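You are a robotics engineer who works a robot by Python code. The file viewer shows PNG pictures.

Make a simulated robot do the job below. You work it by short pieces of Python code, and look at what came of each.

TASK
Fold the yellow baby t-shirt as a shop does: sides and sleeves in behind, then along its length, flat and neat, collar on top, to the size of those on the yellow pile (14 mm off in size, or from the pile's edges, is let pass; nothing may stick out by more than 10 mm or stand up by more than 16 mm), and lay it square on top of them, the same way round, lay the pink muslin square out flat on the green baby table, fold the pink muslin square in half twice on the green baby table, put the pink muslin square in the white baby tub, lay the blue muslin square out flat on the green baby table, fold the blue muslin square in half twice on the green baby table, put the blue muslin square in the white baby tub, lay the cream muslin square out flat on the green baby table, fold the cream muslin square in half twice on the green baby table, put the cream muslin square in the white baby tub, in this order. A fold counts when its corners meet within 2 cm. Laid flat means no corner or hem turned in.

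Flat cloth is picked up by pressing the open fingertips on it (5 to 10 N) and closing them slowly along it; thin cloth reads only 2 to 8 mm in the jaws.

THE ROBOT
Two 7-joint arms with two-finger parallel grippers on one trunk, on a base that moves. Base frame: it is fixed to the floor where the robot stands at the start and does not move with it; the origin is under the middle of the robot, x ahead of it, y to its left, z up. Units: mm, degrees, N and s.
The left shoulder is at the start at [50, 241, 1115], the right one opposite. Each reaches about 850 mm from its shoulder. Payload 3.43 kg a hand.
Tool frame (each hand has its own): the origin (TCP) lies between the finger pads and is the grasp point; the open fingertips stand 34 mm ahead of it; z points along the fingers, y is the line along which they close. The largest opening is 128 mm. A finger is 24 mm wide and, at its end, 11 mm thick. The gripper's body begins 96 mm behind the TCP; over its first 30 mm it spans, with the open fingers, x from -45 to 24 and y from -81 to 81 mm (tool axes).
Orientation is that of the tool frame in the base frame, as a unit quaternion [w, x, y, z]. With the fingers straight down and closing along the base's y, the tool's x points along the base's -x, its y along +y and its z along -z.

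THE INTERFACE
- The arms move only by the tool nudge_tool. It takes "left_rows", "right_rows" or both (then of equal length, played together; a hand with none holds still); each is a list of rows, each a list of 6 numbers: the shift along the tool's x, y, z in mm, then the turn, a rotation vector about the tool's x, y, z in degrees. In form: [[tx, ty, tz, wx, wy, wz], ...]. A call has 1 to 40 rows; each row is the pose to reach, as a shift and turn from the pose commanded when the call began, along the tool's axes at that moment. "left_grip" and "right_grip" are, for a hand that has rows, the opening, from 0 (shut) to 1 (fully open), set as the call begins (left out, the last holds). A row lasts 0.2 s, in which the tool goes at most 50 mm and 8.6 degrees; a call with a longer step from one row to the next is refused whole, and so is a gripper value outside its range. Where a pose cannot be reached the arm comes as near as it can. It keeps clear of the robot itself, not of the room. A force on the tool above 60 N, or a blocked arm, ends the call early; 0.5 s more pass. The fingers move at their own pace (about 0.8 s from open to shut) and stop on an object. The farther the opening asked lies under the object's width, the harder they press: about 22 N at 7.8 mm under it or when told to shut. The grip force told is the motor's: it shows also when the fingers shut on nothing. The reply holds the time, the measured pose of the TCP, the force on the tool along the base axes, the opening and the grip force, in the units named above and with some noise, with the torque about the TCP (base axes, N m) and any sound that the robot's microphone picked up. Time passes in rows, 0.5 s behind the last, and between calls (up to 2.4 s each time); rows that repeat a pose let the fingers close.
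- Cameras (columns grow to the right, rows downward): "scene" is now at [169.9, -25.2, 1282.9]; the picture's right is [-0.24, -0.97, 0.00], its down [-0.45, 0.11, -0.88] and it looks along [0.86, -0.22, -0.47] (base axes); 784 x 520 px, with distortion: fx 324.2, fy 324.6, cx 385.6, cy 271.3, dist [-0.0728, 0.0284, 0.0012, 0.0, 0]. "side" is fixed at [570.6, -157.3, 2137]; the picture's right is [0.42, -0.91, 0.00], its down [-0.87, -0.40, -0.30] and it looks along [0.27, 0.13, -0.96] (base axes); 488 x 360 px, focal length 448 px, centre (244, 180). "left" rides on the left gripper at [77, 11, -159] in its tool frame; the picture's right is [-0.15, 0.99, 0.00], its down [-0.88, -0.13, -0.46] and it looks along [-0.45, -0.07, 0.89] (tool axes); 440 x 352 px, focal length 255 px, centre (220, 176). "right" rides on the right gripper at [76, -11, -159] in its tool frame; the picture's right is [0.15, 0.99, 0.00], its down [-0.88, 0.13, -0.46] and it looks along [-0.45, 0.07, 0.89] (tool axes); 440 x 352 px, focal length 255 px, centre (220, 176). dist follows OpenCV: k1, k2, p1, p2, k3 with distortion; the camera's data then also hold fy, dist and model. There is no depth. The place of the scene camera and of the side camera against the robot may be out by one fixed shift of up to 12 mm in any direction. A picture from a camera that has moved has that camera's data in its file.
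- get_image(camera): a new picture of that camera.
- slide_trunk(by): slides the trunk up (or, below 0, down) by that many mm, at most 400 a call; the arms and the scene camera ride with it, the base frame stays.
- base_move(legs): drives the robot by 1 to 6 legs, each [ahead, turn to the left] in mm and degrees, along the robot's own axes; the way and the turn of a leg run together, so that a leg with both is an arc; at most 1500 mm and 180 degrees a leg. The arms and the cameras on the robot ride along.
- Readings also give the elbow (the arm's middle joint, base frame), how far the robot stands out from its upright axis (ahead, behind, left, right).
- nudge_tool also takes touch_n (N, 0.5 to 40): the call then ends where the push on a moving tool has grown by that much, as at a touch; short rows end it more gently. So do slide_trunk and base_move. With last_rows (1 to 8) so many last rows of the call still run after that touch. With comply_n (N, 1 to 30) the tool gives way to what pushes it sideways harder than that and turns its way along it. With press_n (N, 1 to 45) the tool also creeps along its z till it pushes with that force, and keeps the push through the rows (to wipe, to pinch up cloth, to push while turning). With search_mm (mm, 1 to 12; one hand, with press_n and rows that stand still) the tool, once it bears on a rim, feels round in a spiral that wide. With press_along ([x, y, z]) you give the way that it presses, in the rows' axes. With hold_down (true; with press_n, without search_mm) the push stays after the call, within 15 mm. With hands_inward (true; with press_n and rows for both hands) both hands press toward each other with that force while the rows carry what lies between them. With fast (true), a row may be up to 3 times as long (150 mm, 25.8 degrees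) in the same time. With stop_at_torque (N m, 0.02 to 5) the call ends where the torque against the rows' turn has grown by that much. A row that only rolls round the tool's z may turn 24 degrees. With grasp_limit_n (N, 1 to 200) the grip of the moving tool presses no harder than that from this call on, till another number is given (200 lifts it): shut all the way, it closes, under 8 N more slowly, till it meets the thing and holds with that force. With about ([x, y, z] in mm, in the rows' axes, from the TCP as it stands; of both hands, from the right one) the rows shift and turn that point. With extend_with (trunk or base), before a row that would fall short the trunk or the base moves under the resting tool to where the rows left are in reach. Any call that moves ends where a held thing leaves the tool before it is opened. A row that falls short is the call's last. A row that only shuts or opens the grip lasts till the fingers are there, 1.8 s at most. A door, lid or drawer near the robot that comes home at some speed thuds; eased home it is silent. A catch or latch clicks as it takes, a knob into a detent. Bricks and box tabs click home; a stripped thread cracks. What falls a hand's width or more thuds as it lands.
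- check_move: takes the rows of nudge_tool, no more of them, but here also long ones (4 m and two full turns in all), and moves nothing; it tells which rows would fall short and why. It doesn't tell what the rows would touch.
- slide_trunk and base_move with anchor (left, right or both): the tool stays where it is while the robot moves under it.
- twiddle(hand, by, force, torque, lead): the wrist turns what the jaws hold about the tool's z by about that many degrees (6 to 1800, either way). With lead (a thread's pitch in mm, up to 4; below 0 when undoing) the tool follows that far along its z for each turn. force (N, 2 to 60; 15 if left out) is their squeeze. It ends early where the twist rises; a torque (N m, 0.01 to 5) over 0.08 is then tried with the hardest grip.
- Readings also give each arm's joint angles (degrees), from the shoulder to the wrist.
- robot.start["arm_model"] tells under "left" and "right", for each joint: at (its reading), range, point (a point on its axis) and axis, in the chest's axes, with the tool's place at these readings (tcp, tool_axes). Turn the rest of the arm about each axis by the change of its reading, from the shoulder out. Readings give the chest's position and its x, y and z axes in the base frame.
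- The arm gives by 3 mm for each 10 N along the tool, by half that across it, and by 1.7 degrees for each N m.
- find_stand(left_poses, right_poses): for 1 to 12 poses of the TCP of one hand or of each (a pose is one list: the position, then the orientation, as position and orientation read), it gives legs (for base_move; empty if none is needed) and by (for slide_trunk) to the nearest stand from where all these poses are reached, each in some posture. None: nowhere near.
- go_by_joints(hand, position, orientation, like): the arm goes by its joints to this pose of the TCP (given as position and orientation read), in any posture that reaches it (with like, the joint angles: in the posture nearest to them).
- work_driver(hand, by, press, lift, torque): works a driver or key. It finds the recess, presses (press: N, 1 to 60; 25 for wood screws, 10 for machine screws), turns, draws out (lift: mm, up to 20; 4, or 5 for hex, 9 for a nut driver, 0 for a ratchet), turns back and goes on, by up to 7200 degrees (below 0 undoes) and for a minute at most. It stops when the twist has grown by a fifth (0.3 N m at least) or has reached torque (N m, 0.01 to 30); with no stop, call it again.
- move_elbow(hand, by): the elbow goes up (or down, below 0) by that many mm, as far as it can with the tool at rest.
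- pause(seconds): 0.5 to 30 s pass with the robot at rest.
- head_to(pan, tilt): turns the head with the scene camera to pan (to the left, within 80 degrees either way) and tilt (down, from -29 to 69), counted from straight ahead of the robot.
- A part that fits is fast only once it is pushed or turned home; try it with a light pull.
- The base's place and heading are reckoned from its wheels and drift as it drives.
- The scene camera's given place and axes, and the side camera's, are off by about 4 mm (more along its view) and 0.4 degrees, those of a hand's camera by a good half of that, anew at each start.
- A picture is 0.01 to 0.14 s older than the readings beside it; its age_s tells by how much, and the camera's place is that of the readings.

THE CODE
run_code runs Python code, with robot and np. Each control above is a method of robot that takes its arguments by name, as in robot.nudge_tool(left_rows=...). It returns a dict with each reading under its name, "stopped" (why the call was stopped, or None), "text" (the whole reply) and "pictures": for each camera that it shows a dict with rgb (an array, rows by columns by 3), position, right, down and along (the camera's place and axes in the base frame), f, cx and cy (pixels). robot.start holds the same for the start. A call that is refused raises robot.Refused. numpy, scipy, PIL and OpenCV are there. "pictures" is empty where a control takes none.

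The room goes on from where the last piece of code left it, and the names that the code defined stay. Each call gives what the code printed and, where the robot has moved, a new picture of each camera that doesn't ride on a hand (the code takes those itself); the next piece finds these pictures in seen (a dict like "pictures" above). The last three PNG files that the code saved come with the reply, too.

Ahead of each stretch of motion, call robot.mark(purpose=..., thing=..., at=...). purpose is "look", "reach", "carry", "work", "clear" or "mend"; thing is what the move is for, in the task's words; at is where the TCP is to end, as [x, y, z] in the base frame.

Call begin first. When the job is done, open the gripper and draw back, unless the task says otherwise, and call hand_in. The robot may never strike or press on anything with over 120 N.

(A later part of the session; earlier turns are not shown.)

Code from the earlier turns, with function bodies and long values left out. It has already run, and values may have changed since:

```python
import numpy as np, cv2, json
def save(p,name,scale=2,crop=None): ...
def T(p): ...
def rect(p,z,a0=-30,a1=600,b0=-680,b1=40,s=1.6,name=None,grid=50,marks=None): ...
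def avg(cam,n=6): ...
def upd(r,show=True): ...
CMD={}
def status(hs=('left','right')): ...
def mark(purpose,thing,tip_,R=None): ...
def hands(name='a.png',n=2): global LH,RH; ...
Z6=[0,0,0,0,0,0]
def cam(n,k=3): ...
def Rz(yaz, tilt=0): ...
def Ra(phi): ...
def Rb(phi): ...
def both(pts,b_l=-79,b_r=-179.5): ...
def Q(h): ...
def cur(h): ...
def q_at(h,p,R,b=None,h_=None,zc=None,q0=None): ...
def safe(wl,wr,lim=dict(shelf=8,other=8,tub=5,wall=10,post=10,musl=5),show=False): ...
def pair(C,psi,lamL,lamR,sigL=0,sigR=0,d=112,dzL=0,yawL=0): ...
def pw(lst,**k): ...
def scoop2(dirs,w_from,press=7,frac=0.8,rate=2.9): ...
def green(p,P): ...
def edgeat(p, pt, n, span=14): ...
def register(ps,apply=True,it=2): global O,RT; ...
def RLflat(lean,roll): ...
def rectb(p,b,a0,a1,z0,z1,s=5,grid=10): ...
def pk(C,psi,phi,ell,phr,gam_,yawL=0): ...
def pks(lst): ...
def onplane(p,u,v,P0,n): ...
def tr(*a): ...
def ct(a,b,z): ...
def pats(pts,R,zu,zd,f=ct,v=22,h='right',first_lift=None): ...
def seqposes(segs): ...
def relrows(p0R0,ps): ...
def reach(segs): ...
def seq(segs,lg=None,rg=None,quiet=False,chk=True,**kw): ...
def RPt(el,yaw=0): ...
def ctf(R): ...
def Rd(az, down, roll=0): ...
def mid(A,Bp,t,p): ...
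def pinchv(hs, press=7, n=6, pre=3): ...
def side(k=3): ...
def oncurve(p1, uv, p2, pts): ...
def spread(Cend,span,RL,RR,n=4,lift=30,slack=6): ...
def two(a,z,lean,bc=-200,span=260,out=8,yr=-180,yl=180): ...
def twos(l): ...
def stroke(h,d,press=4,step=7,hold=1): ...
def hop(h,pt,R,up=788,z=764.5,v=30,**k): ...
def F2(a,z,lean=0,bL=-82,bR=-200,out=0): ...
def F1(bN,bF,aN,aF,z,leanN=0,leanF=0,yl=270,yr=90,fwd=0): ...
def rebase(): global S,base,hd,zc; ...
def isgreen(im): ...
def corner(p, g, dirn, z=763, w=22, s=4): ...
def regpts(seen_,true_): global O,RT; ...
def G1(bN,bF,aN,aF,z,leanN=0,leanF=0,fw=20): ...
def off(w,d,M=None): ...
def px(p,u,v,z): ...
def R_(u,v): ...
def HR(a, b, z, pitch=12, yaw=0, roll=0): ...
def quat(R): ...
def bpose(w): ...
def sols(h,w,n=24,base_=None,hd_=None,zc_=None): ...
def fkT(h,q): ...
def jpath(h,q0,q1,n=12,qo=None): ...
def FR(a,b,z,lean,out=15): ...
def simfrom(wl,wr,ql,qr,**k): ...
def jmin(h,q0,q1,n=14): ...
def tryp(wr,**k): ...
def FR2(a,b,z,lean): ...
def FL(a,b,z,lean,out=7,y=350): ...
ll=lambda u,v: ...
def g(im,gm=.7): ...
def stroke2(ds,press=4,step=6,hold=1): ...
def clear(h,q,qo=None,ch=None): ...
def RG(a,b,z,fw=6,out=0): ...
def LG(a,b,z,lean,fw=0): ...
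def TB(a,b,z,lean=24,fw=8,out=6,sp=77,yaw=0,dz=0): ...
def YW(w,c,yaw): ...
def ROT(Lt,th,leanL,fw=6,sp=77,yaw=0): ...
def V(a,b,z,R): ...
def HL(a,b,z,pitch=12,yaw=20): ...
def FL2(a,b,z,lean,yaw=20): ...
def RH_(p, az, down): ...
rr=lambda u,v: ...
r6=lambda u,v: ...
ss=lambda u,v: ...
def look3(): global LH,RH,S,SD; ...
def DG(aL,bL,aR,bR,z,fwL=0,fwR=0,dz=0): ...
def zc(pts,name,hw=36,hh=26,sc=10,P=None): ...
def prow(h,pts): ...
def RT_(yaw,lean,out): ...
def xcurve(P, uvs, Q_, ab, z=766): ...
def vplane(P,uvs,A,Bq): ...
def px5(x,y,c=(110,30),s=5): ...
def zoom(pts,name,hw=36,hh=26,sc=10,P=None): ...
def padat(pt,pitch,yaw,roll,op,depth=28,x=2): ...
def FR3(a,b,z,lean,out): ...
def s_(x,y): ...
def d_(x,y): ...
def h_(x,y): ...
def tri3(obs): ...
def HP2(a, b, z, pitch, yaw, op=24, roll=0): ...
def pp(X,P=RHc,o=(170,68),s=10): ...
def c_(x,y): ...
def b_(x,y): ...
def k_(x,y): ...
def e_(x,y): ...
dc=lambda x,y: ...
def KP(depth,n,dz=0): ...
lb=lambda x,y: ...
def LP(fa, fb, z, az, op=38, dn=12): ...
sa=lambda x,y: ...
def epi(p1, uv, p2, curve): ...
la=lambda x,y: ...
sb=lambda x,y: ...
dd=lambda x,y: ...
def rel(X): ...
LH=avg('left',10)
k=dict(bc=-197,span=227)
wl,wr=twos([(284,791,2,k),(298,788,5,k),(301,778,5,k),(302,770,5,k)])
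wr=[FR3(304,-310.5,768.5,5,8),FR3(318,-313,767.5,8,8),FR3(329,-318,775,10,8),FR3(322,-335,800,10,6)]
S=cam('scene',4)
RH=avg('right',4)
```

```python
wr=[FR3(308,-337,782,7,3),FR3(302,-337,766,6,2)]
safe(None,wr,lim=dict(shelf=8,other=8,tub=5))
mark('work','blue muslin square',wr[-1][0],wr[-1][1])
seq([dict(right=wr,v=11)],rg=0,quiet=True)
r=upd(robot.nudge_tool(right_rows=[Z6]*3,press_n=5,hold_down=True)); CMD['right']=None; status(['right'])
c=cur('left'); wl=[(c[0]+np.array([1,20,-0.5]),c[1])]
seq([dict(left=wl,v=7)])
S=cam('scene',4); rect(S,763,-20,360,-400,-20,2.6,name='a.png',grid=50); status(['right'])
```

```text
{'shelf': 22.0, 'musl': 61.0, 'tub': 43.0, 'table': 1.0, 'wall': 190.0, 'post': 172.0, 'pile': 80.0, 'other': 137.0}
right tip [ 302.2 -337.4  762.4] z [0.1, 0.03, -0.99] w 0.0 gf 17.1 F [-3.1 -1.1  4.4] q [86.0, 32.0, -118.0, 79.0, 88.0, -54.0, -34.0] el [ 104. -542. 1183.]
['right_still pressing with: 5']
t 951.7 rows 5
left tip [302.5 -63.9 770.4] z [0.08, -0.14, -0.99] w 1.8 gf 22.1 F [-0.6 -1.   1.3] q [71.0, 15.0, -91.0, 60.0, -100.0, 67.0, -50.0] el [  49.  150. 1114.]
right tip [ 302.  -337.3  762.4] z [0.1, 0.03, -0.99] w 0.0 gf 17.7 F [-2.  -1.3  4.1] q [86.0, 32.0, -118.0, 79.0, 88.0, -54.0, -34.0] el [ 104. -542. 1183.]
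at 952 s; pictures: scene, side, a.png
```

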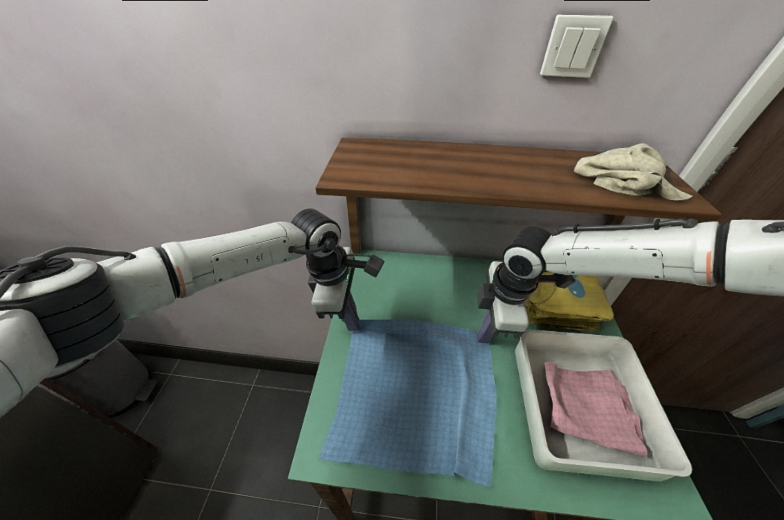

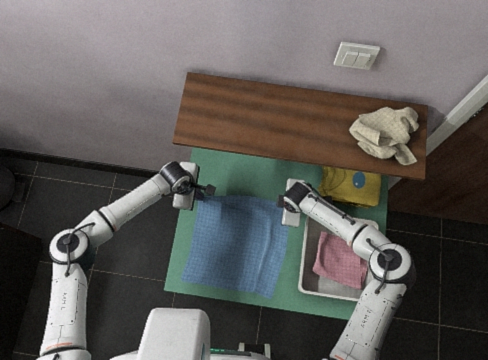

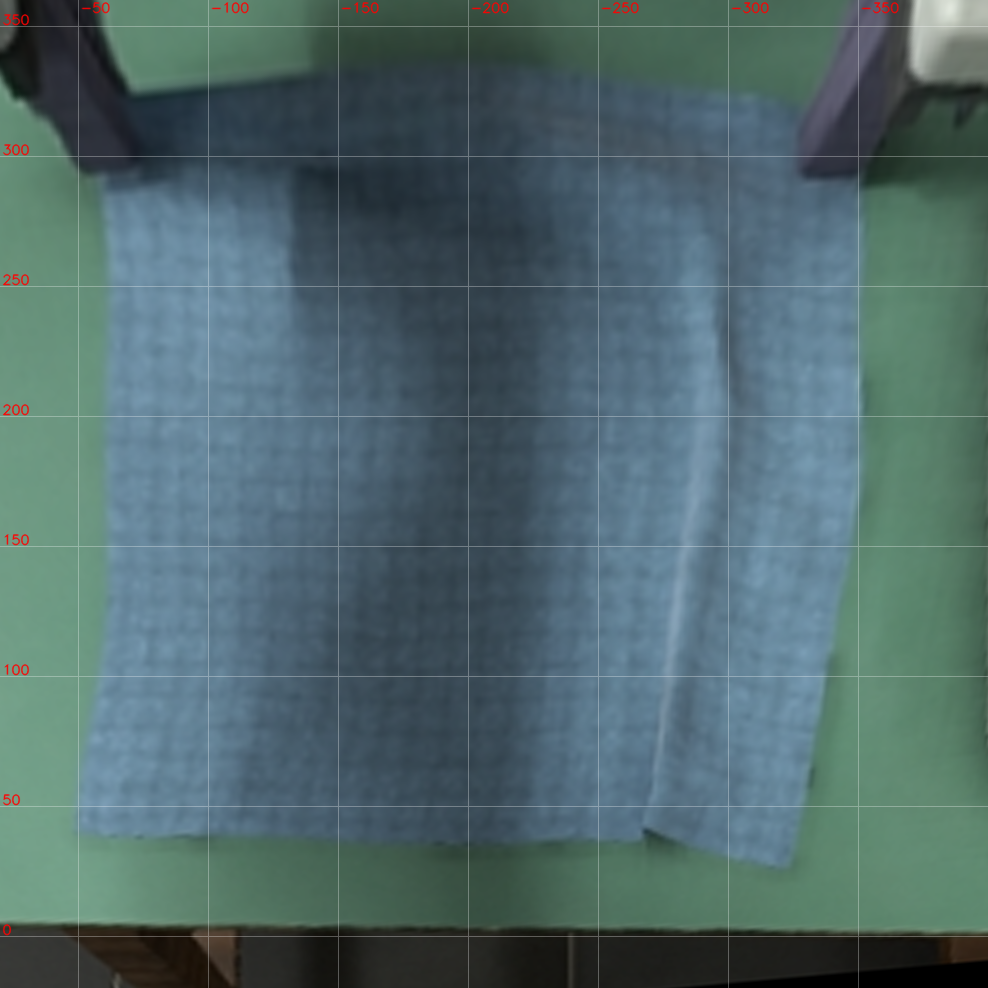

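```python
def FL2(a,b,z,lean,out=8): return V(a,b,z,Rb(lean)@Ra(-out)@Rz(180,0))
wl=[FL2(304,-64,769,5),FL2(319,-63,767.5,8),FL2(330,-62,775,10),FL2(326,-62,795,11),FL2(318,-64,808,11),FL2(312,-66,812,11)]
wr=[FR3(301,-337,772,6,2),FR3(285,-335,800,5,2),FR3(200,-325,815,3,2),FR3(90,-312,805,0,2),FR3(50,-309,782,0,2),FR3(48,-309,766,0,2)]
print(reach([dict(left=wl,right=wr,v=30)])); safe(wl,wr,lim=dict(shelf=8,other=8,tub=5))
mark('work','blue muslin square',wr[-1][0],wr[-1][1])
seq([dict(left=wl[:1],right=wr[:1],v=3,hold=1),dict(left=wl[1:],right=wr[1:],v=28)],lg=15)
stroke('right',(4,-29),press=5,step=7)
S=cam('scene',4); rect(S,763,-20,360,-400,-20,2.6,name='a.png',grid=50); hands('b.png',2)
```

```text
(13, 'every row is in reach')
{'shelf': 17.0, 'musl': 66.0, 'tub': 43.0, 'table': 0.0, 'wall': 181.0, 'post': 156.0, 'pile': 80.0, 'other': 151.0}
t 956.2 rows 20
left tip [312.2 -66.  811.9] z [0.18, -0.14, -0.97] w 14.8 gf 0.0 F [-0.   1.   0.8] q [75.0, 19.0, -91.0, 71.0, -104.0, 66.0, -43.0] el [  47.  172. 1134.]
right tip [  48.2 -308.4  764.5] z [-0.0, 0.04, -1.0] w 0.0 gf 17.5 F [-1.2  0.1 -0.4] q [85.0, 39.0, -126.0, 127.0, 61.0, -61.0, 12.0] el [  86. -578. 1181.]
t 958.2
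right tip [  52.1 -334.4  761.6] z [-0.0, 0.04, -1.0] w 0.0 gf 17.7 F [-1.1  3.7  7.5] q [86.0, 45.0, -128.0, 128.0, 60.0, -59.0, 8.0] el [  69. -604. 1185.]
at 958 s; pictures: scene, side, a.png, b.png
```

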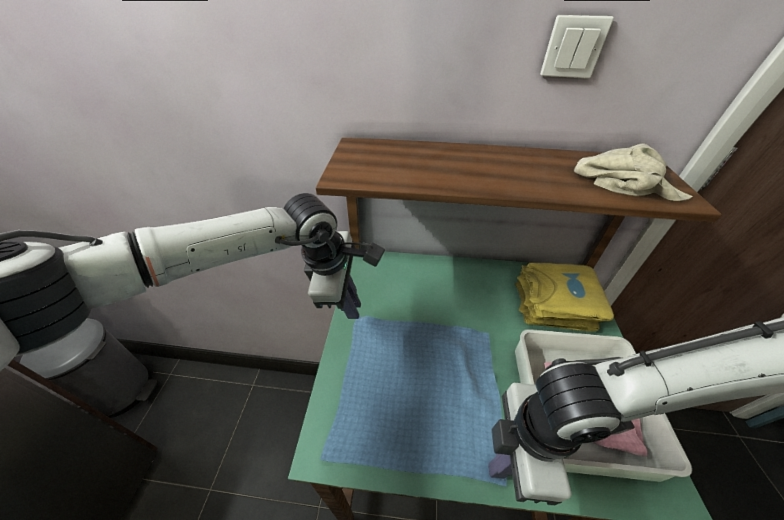

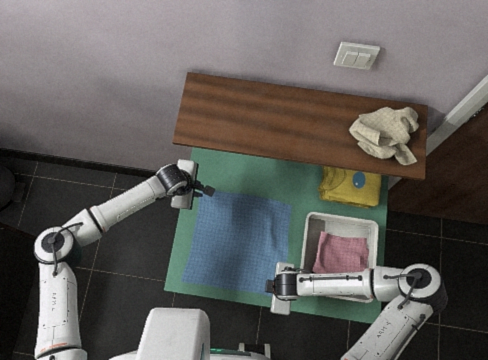

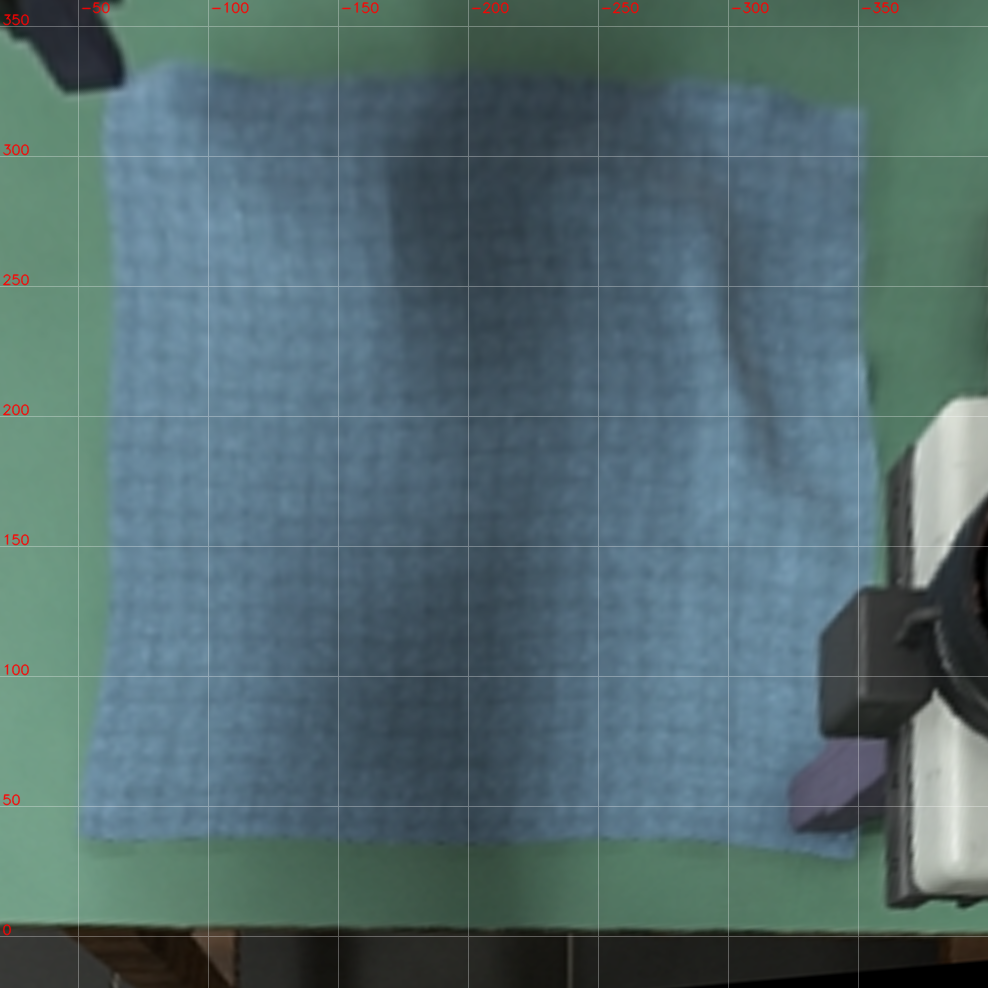

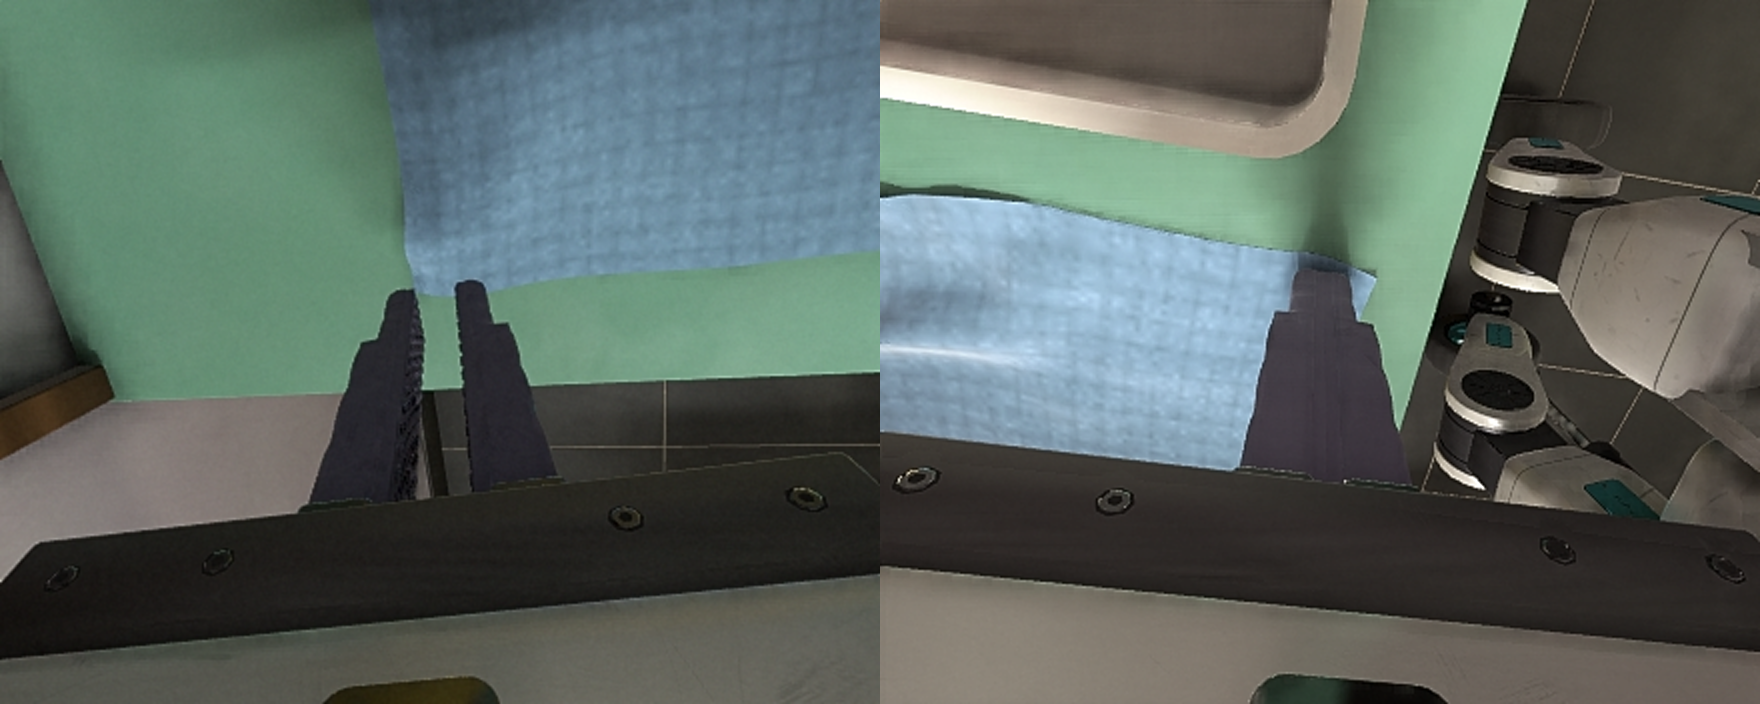

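```python
wr=[FR3(53,-334,775,0,2),FR3(110,-335,798,0,2),FR3(200,-336,795,1,2),FR3(238,-336,778,2,2),FR3(240,-336,766,2,2)]
safe(None,wr,lim=dict(shelf=8,other=8,tub=5))
mark('work','blue muslin square',wr[-1][0],wr[-1][1])
seq([dict(right=wr,v=30)],quiet=True)
stroke('right',(0,-13),press=5,step=7)
wr=[FR3(241,-348,776,2,2),FR3(275,-345,802,5,3),FR3(303,-341,805,8,3)]
safe(None,wr,lim=dict(shelf=8,other=8,tub=5))
mark('reach','blue muslin square',(308,-339,763),wr[-1][1])
seq([dict(right=wr,v=22)],rg=33)
S=cam('scene',6); rect(S,763,-20,360,-400,-20,2.6,name='a.png',grid=50); hands('b.png',4)
save(g(LH['rgb'][100:180,180:290],0.7),'c.png',10)
```

```text
{'shelf': 33.0, 'musl': 108.0, 'tub': 44.0, 'table': 0.0, 'wall': 202.0, 'post': 177.0, 'pile': 98.0, 'other': 154.0}
t 961.9
right tip [ 241.2 -349.5  761.2] z [0.04, 0.04, -1.0] w 0.0 gf 17.6 F [0.  3.5 5.3] q [85.0, 39.0, -116.0, 92.0, 84.0, -58.0, -29.0] el [  87. -577. 1180.]
{'shelf': 30.0, 'musl': 70.0, 'tub': 30.0, 'table': 0.0, 'wall': 202.0, 'post': 177.0, 'pile': 77.0, 'other': 162.0}
t 963.6 rows 6
right tip [ 302.  -343.4  804.2] z [0.13, 0.04, -0.99] w 33.0 gf 0.1 F [-0.9 -0.7 -0.4] q [89.0, 37.0, -114.0, 87.0, 85.0, -59.0, -32.0] el [  94. -567. 1197.]
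at 964 s; pictures: scene, side, a.png, b.png, c.png
```

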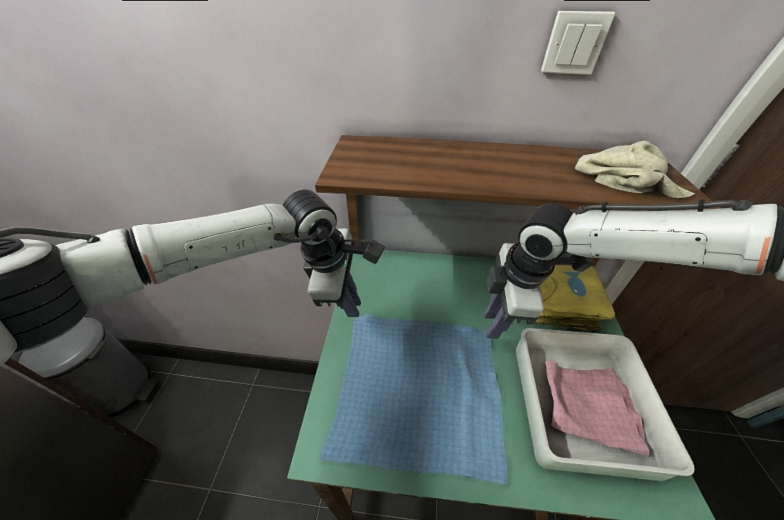

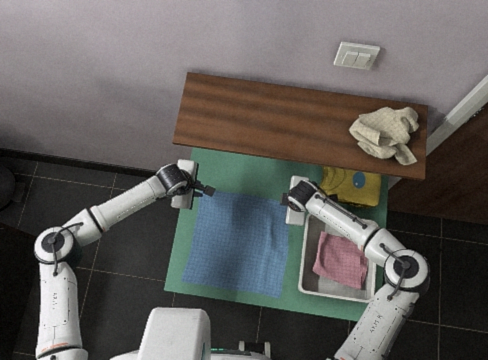

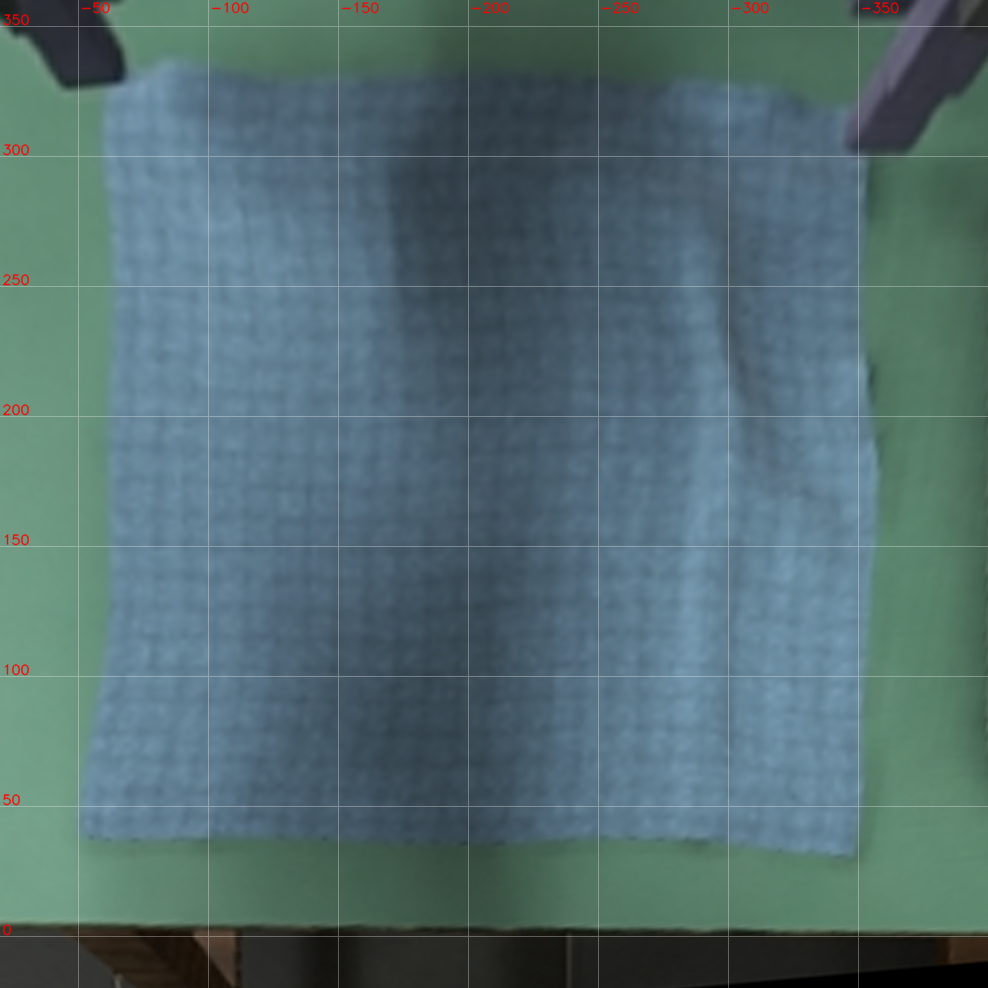

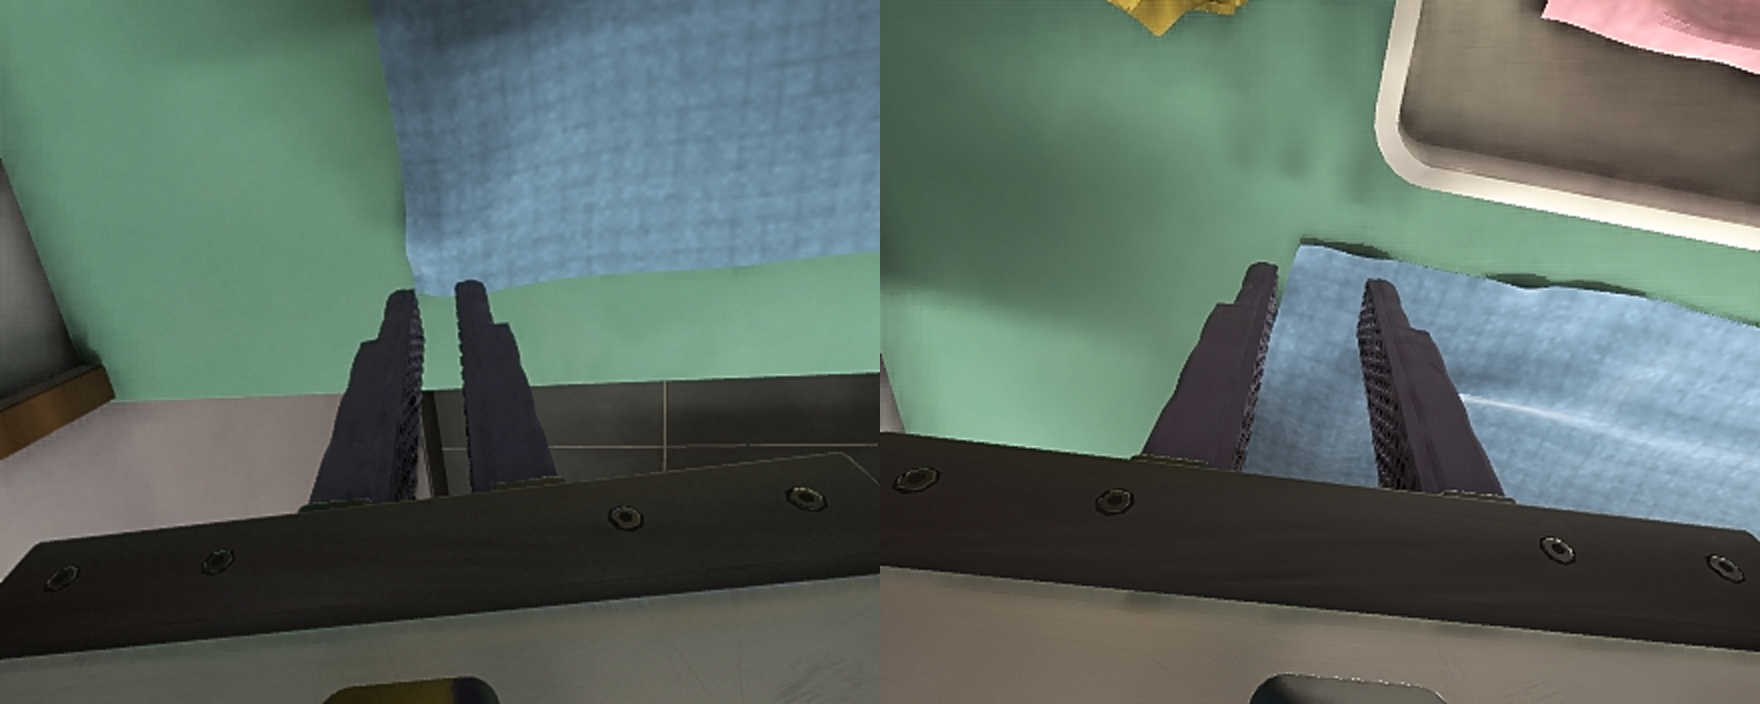

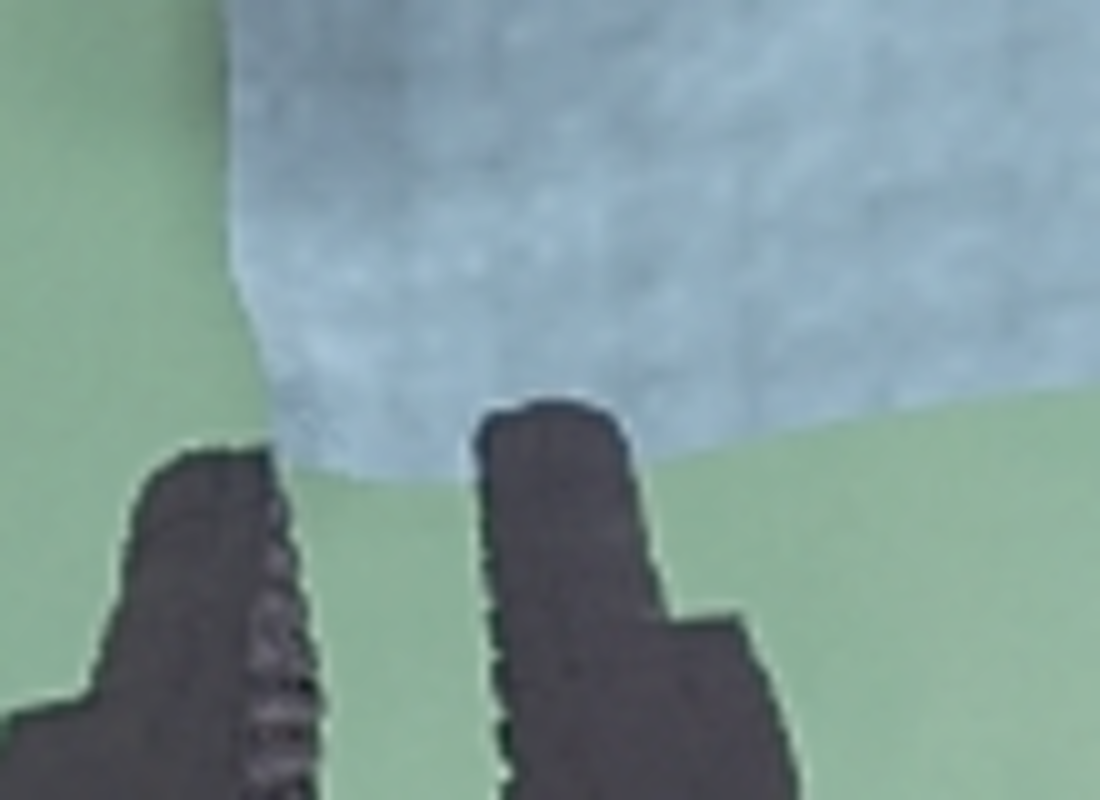

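```python
rect(RH,763,150,360,-400,-200,4,name='a.png',grid=20)
rect(LH,763,180,360,-220,-20,4,name='b.png',grid=20)
rect(S,763,150,360,-400,-200,4,name='c.png',grid=20)
print(T(RH['position']),T(S['position']))
```

```text
[ 288.5 -427.7  995.5] [ -98.6 -169.7 1341.3]
at 964 s; pictures: a.png, b.png, c.png
```

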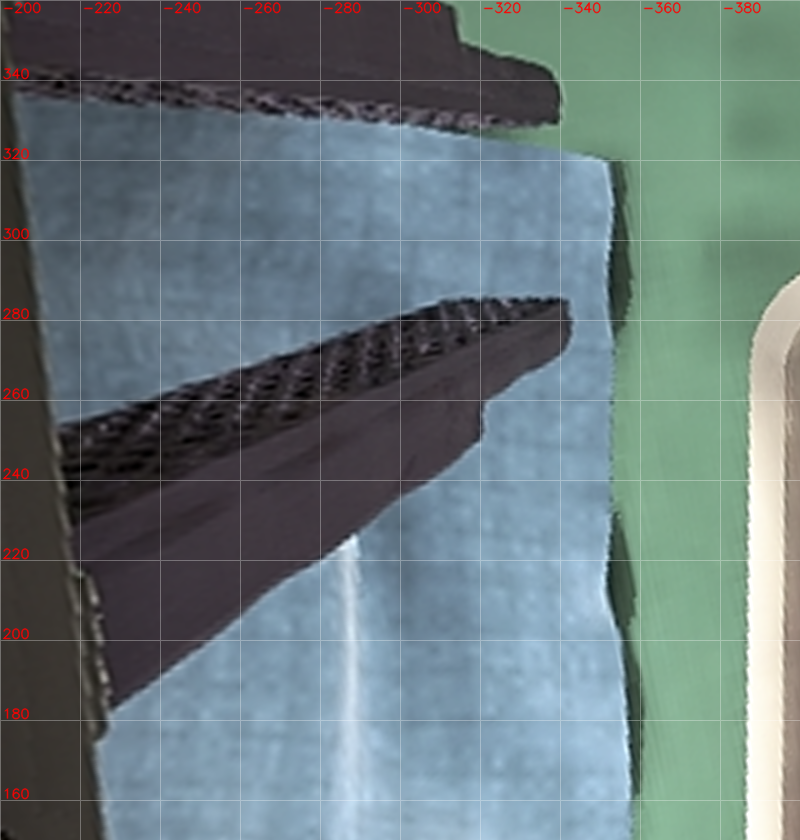

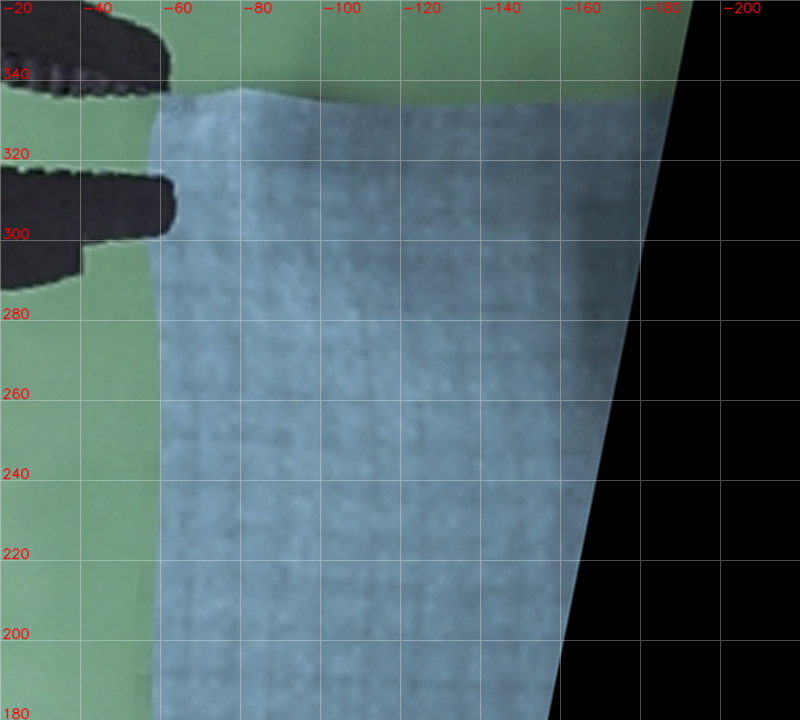

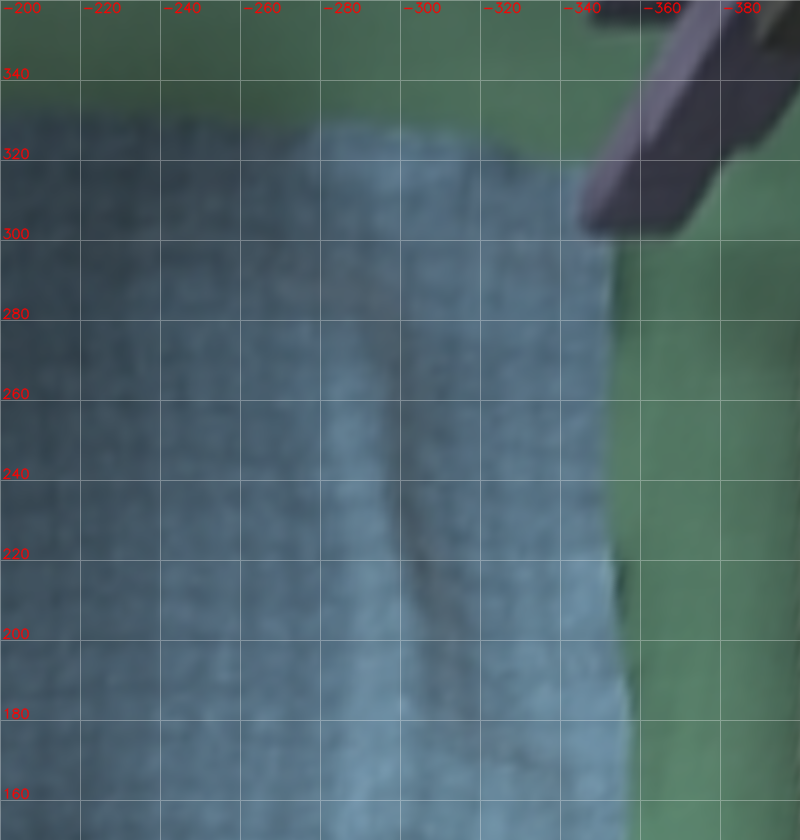

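```python
L1,R1=G1(-61,-66,51,321,782,0,0,22)
cl,cr=cur('left'),cur('right')
wl=[mid(cl,L1,0.3,(240,-58,825)),mid(cl,L1,0.7,(130,-56,822)),mid(cl,L1,1,(62,-60,800)),L1]
wr=[mid(cr,R1,0.25,(290,-310,825)),mid(cr,R1,0.65,(295,-205,825)),mid(cr,R1,1,(314,-95,805)),R1]
print(reach([dict(left=wl,right=wr,v=35)])); safe(wl,wr,show=True)
```

```text
(17, 'every row is in reach')
0 0.0 e 0.0 0.0 [  76   20  -93   72 -103   65  -42] [ 77  40 -96  87  75 -69 -34] [30, 69, 37, 39, 201, 176, 74, 162]
0 1.0 e 0.0 0.0 [  80   27  -98   92 -107   70    0] [ 75  37 -90  92  68 -77 -48] [38, 74, 63, 59, 219, 242, 117, 113]
1 1.0 e 0.0 0.0 [  81   31 -103  113 -110   75   53] [ 77  19 -94  86  61 -78 -71] [20, 65, 164, 57, 216, 245, 204, 33]
2 1.0 e 0.0 0.0 [  77   31 -105  121 -113   78   88] [  71    0  -92   66   52  -75 -102] [27, 147, 231, 38, 215, 192, 290, 12]
3 1.0 e 0.0 0.0 [  73   31 -105  121 -117   78   89] [  68   -7  -89   54   49  -73 -106] [24, 174, 224, 19, 208, 183, 309, 16]
{'shelf': 20.0, 'musl': 60.0, 'tub': 37.0, 'table': 19.0, 'wall': 201.0, 'post': 176.0, 'pile': 74.0, 'other': 8.0}
at 964 s; pictures: scene, side
```

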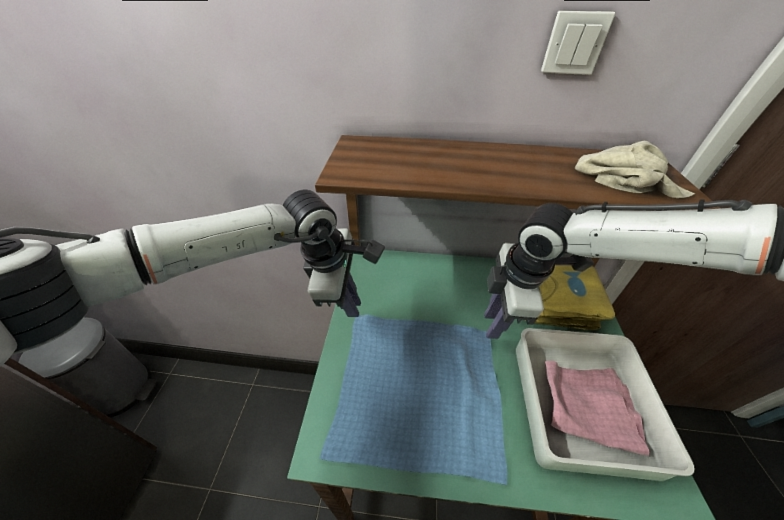

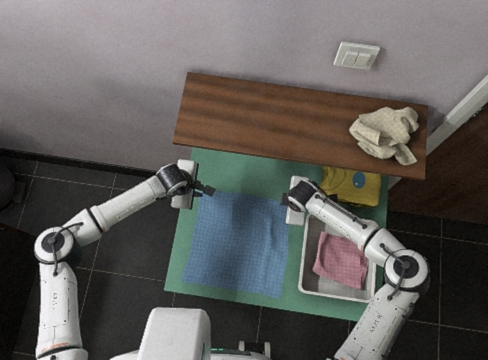

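```python
def G2(bN,bF,aN,aF,z,leanN=0,leanF=0,fw=22,fn=9):
    return V(aN,bN,z,Rb(fn)@Ra(leanN)@Rz(270,0)),V(aF,bF,z+3,Rb(fw)@Ra(leanF)@Rz(-90,0))
L1,R1=G2(-61,-66,52,321,782)
wl=[mid(cl,L1,0.3,(230,-55,825)),mid(cl,L1,0.7,(115,-52,822)),mid(cl,L1,1,(56,-58,800)),L1]
wr=[mid(cr,R1,0.25,(290,-315,825)),mid(cr,R1,0.65,(298,-220,825)),mid(cr,R1,1,(316,-105,805)),R1]
print(reach([dict(left=wl,right=wr,v=35)])); safe(wl,wr)
mark('reach','blue muslin square',R1[0]-np.array([0,0,20]),R1[1])
seq([dict(left=wl,right=wr,v=35)],lg=32,rg=32)
hands('a.png',4)
rect(LH,763,0,120,-130,-10,6,name='b.png',grid=10); rect(RH,764,270,390,-130,-10,6,name='c.png',grid=10)
```

```text
(17, 'every row is in reach')
{'shelf': 19.0, 'musl': 57.0, 'tub': 37.0, 'table': 18.0, 'wall': 201.0, 'post': 176.0, 'pile': 74.0, 'other': 39.0}
t 967.5 rows 17
left tip [ 51.7 -61.3 781.9] z [0.16, 0.0, -0.99] w 31.8 gf 0.1 F [-1.1  0.   1.1] q [56.0, 34.0, -92.0, 126.0, -134.0, 90.0, 86.0] el [ -26.  237. 1060.]
right tip [321.3 -65.5 785.1] z [0.37, -0.0, -0.93] w 33.0 gf 0.0 F [ 0.3 -1.  -1.3] q [82.0, -11.0, -117.0, 53.0, 75.0, -60.0, -99.0] el [ 107. -315. 1159.]
at 967 s; pictures: scene, side, a.png, b.png, c.png
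```

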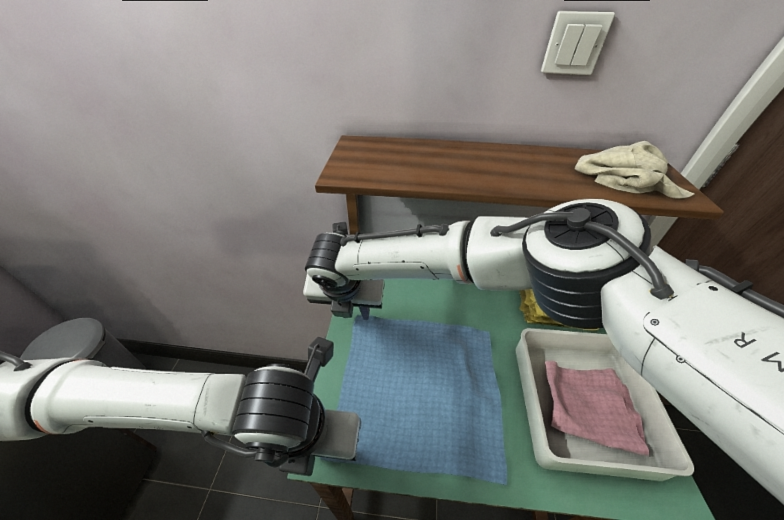

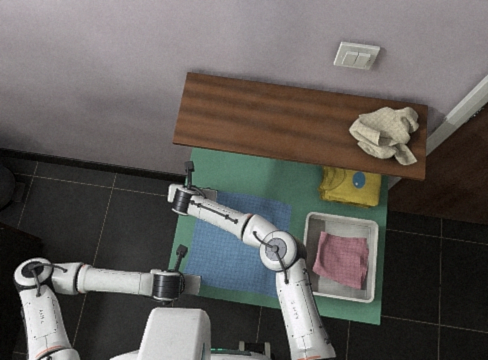

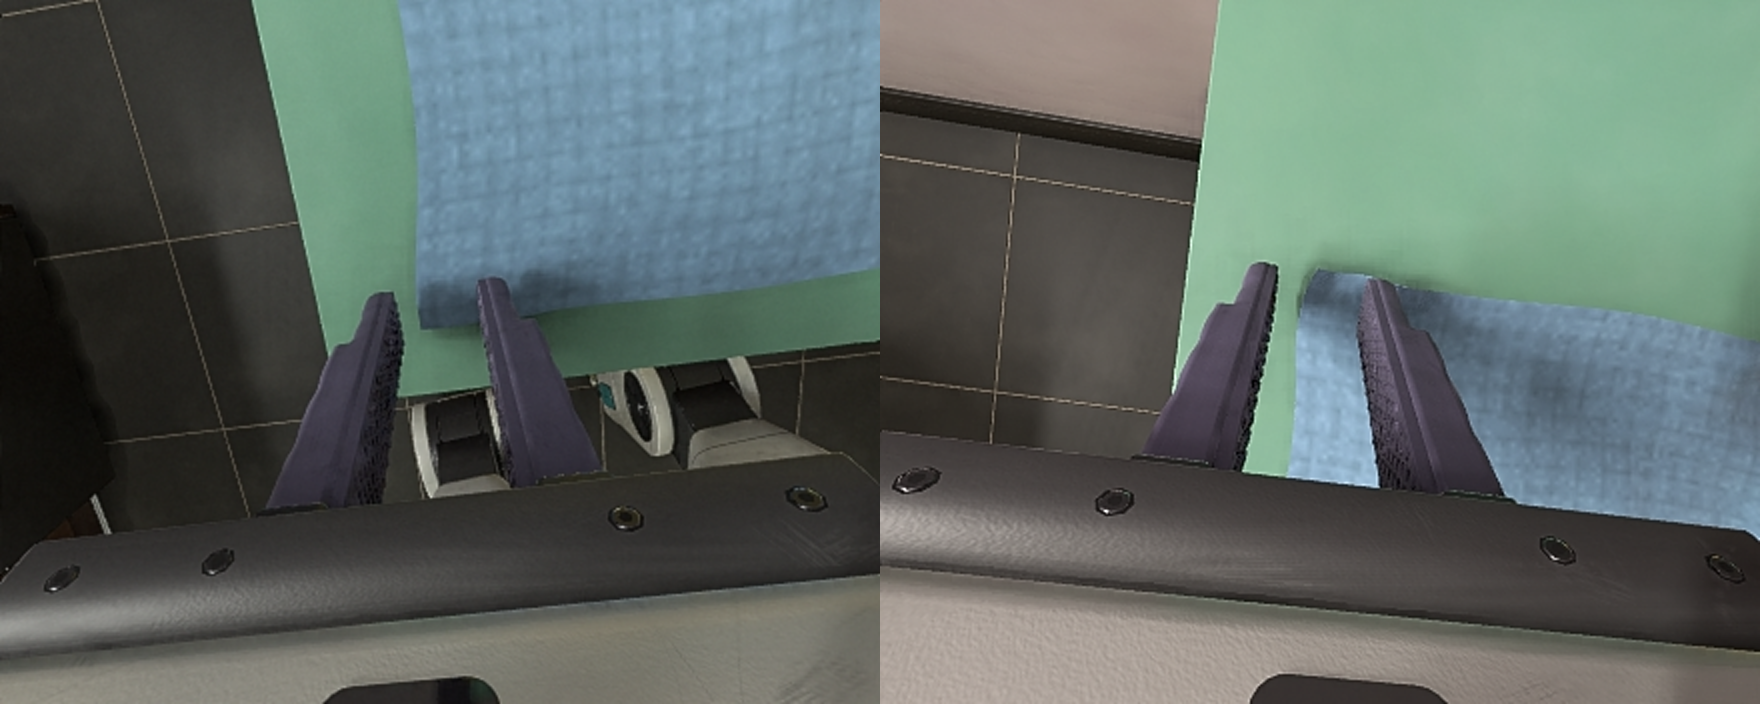

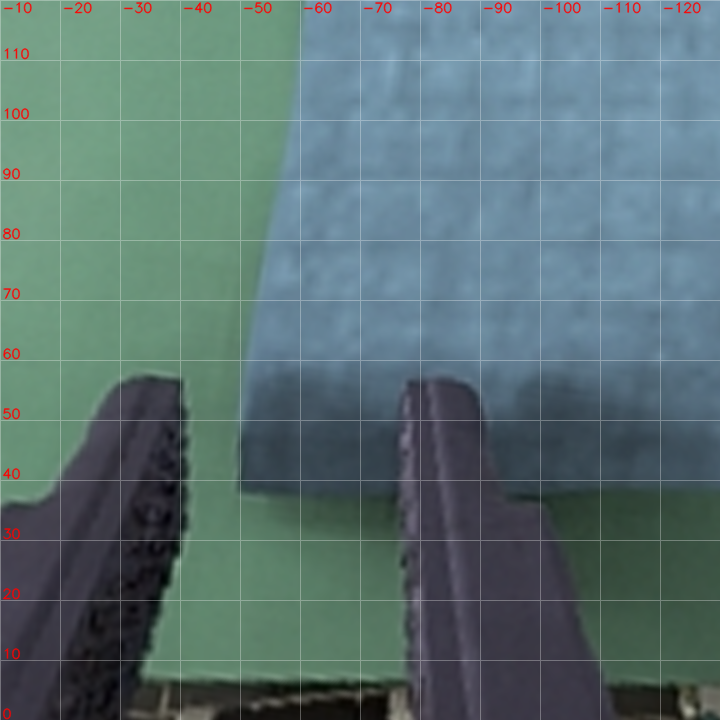

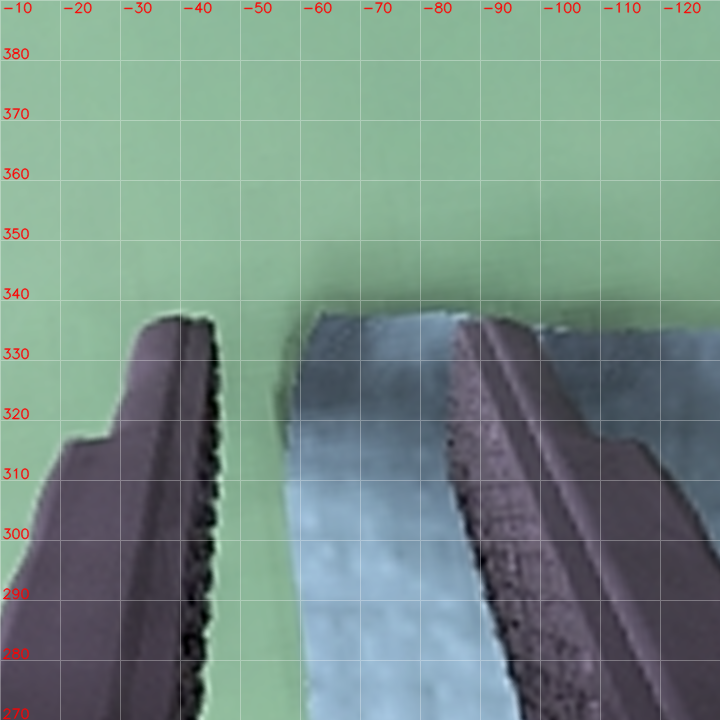

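```python
L1,R1=G2(-59,-67.5,52,324,764)
mark('reach','blue muslin square',R1[0],R1[1])
seq([dict(left=[L1],right=[R1],v=10)],quiet=True)
pinchv(['left','right'],press=8,n=6,pre=4)
hands('a.png',2)
```

```text
pressed [([52.3, -59.5, 762.9], 10.4), ([326.2, -67.3, 765.2], 7.2)]
t 971.7
left tip [ 53.1 -60.6 764.6] z [0.17, -0.01, -0.99] w 1.8 gf 21.8 F [ 1.  -0.9  7.5] q [55.0, 34.0, -93.0, 124.0, -137.0, 87.0, 86.0] el [ -31.  238. 1053.]
right tip [328.5 -70.5 765.1] z [0.38, -0.01, -0.93] w 2.0 gf 22.0 F [-1.9 -5.5  9.9] q [79.0, -12.0, -118.0, 47.0, 74.0, -58.0, -101.0] el [ 100. -307. 1142.]
at 972 s; pictures: scene, side, a.png
```

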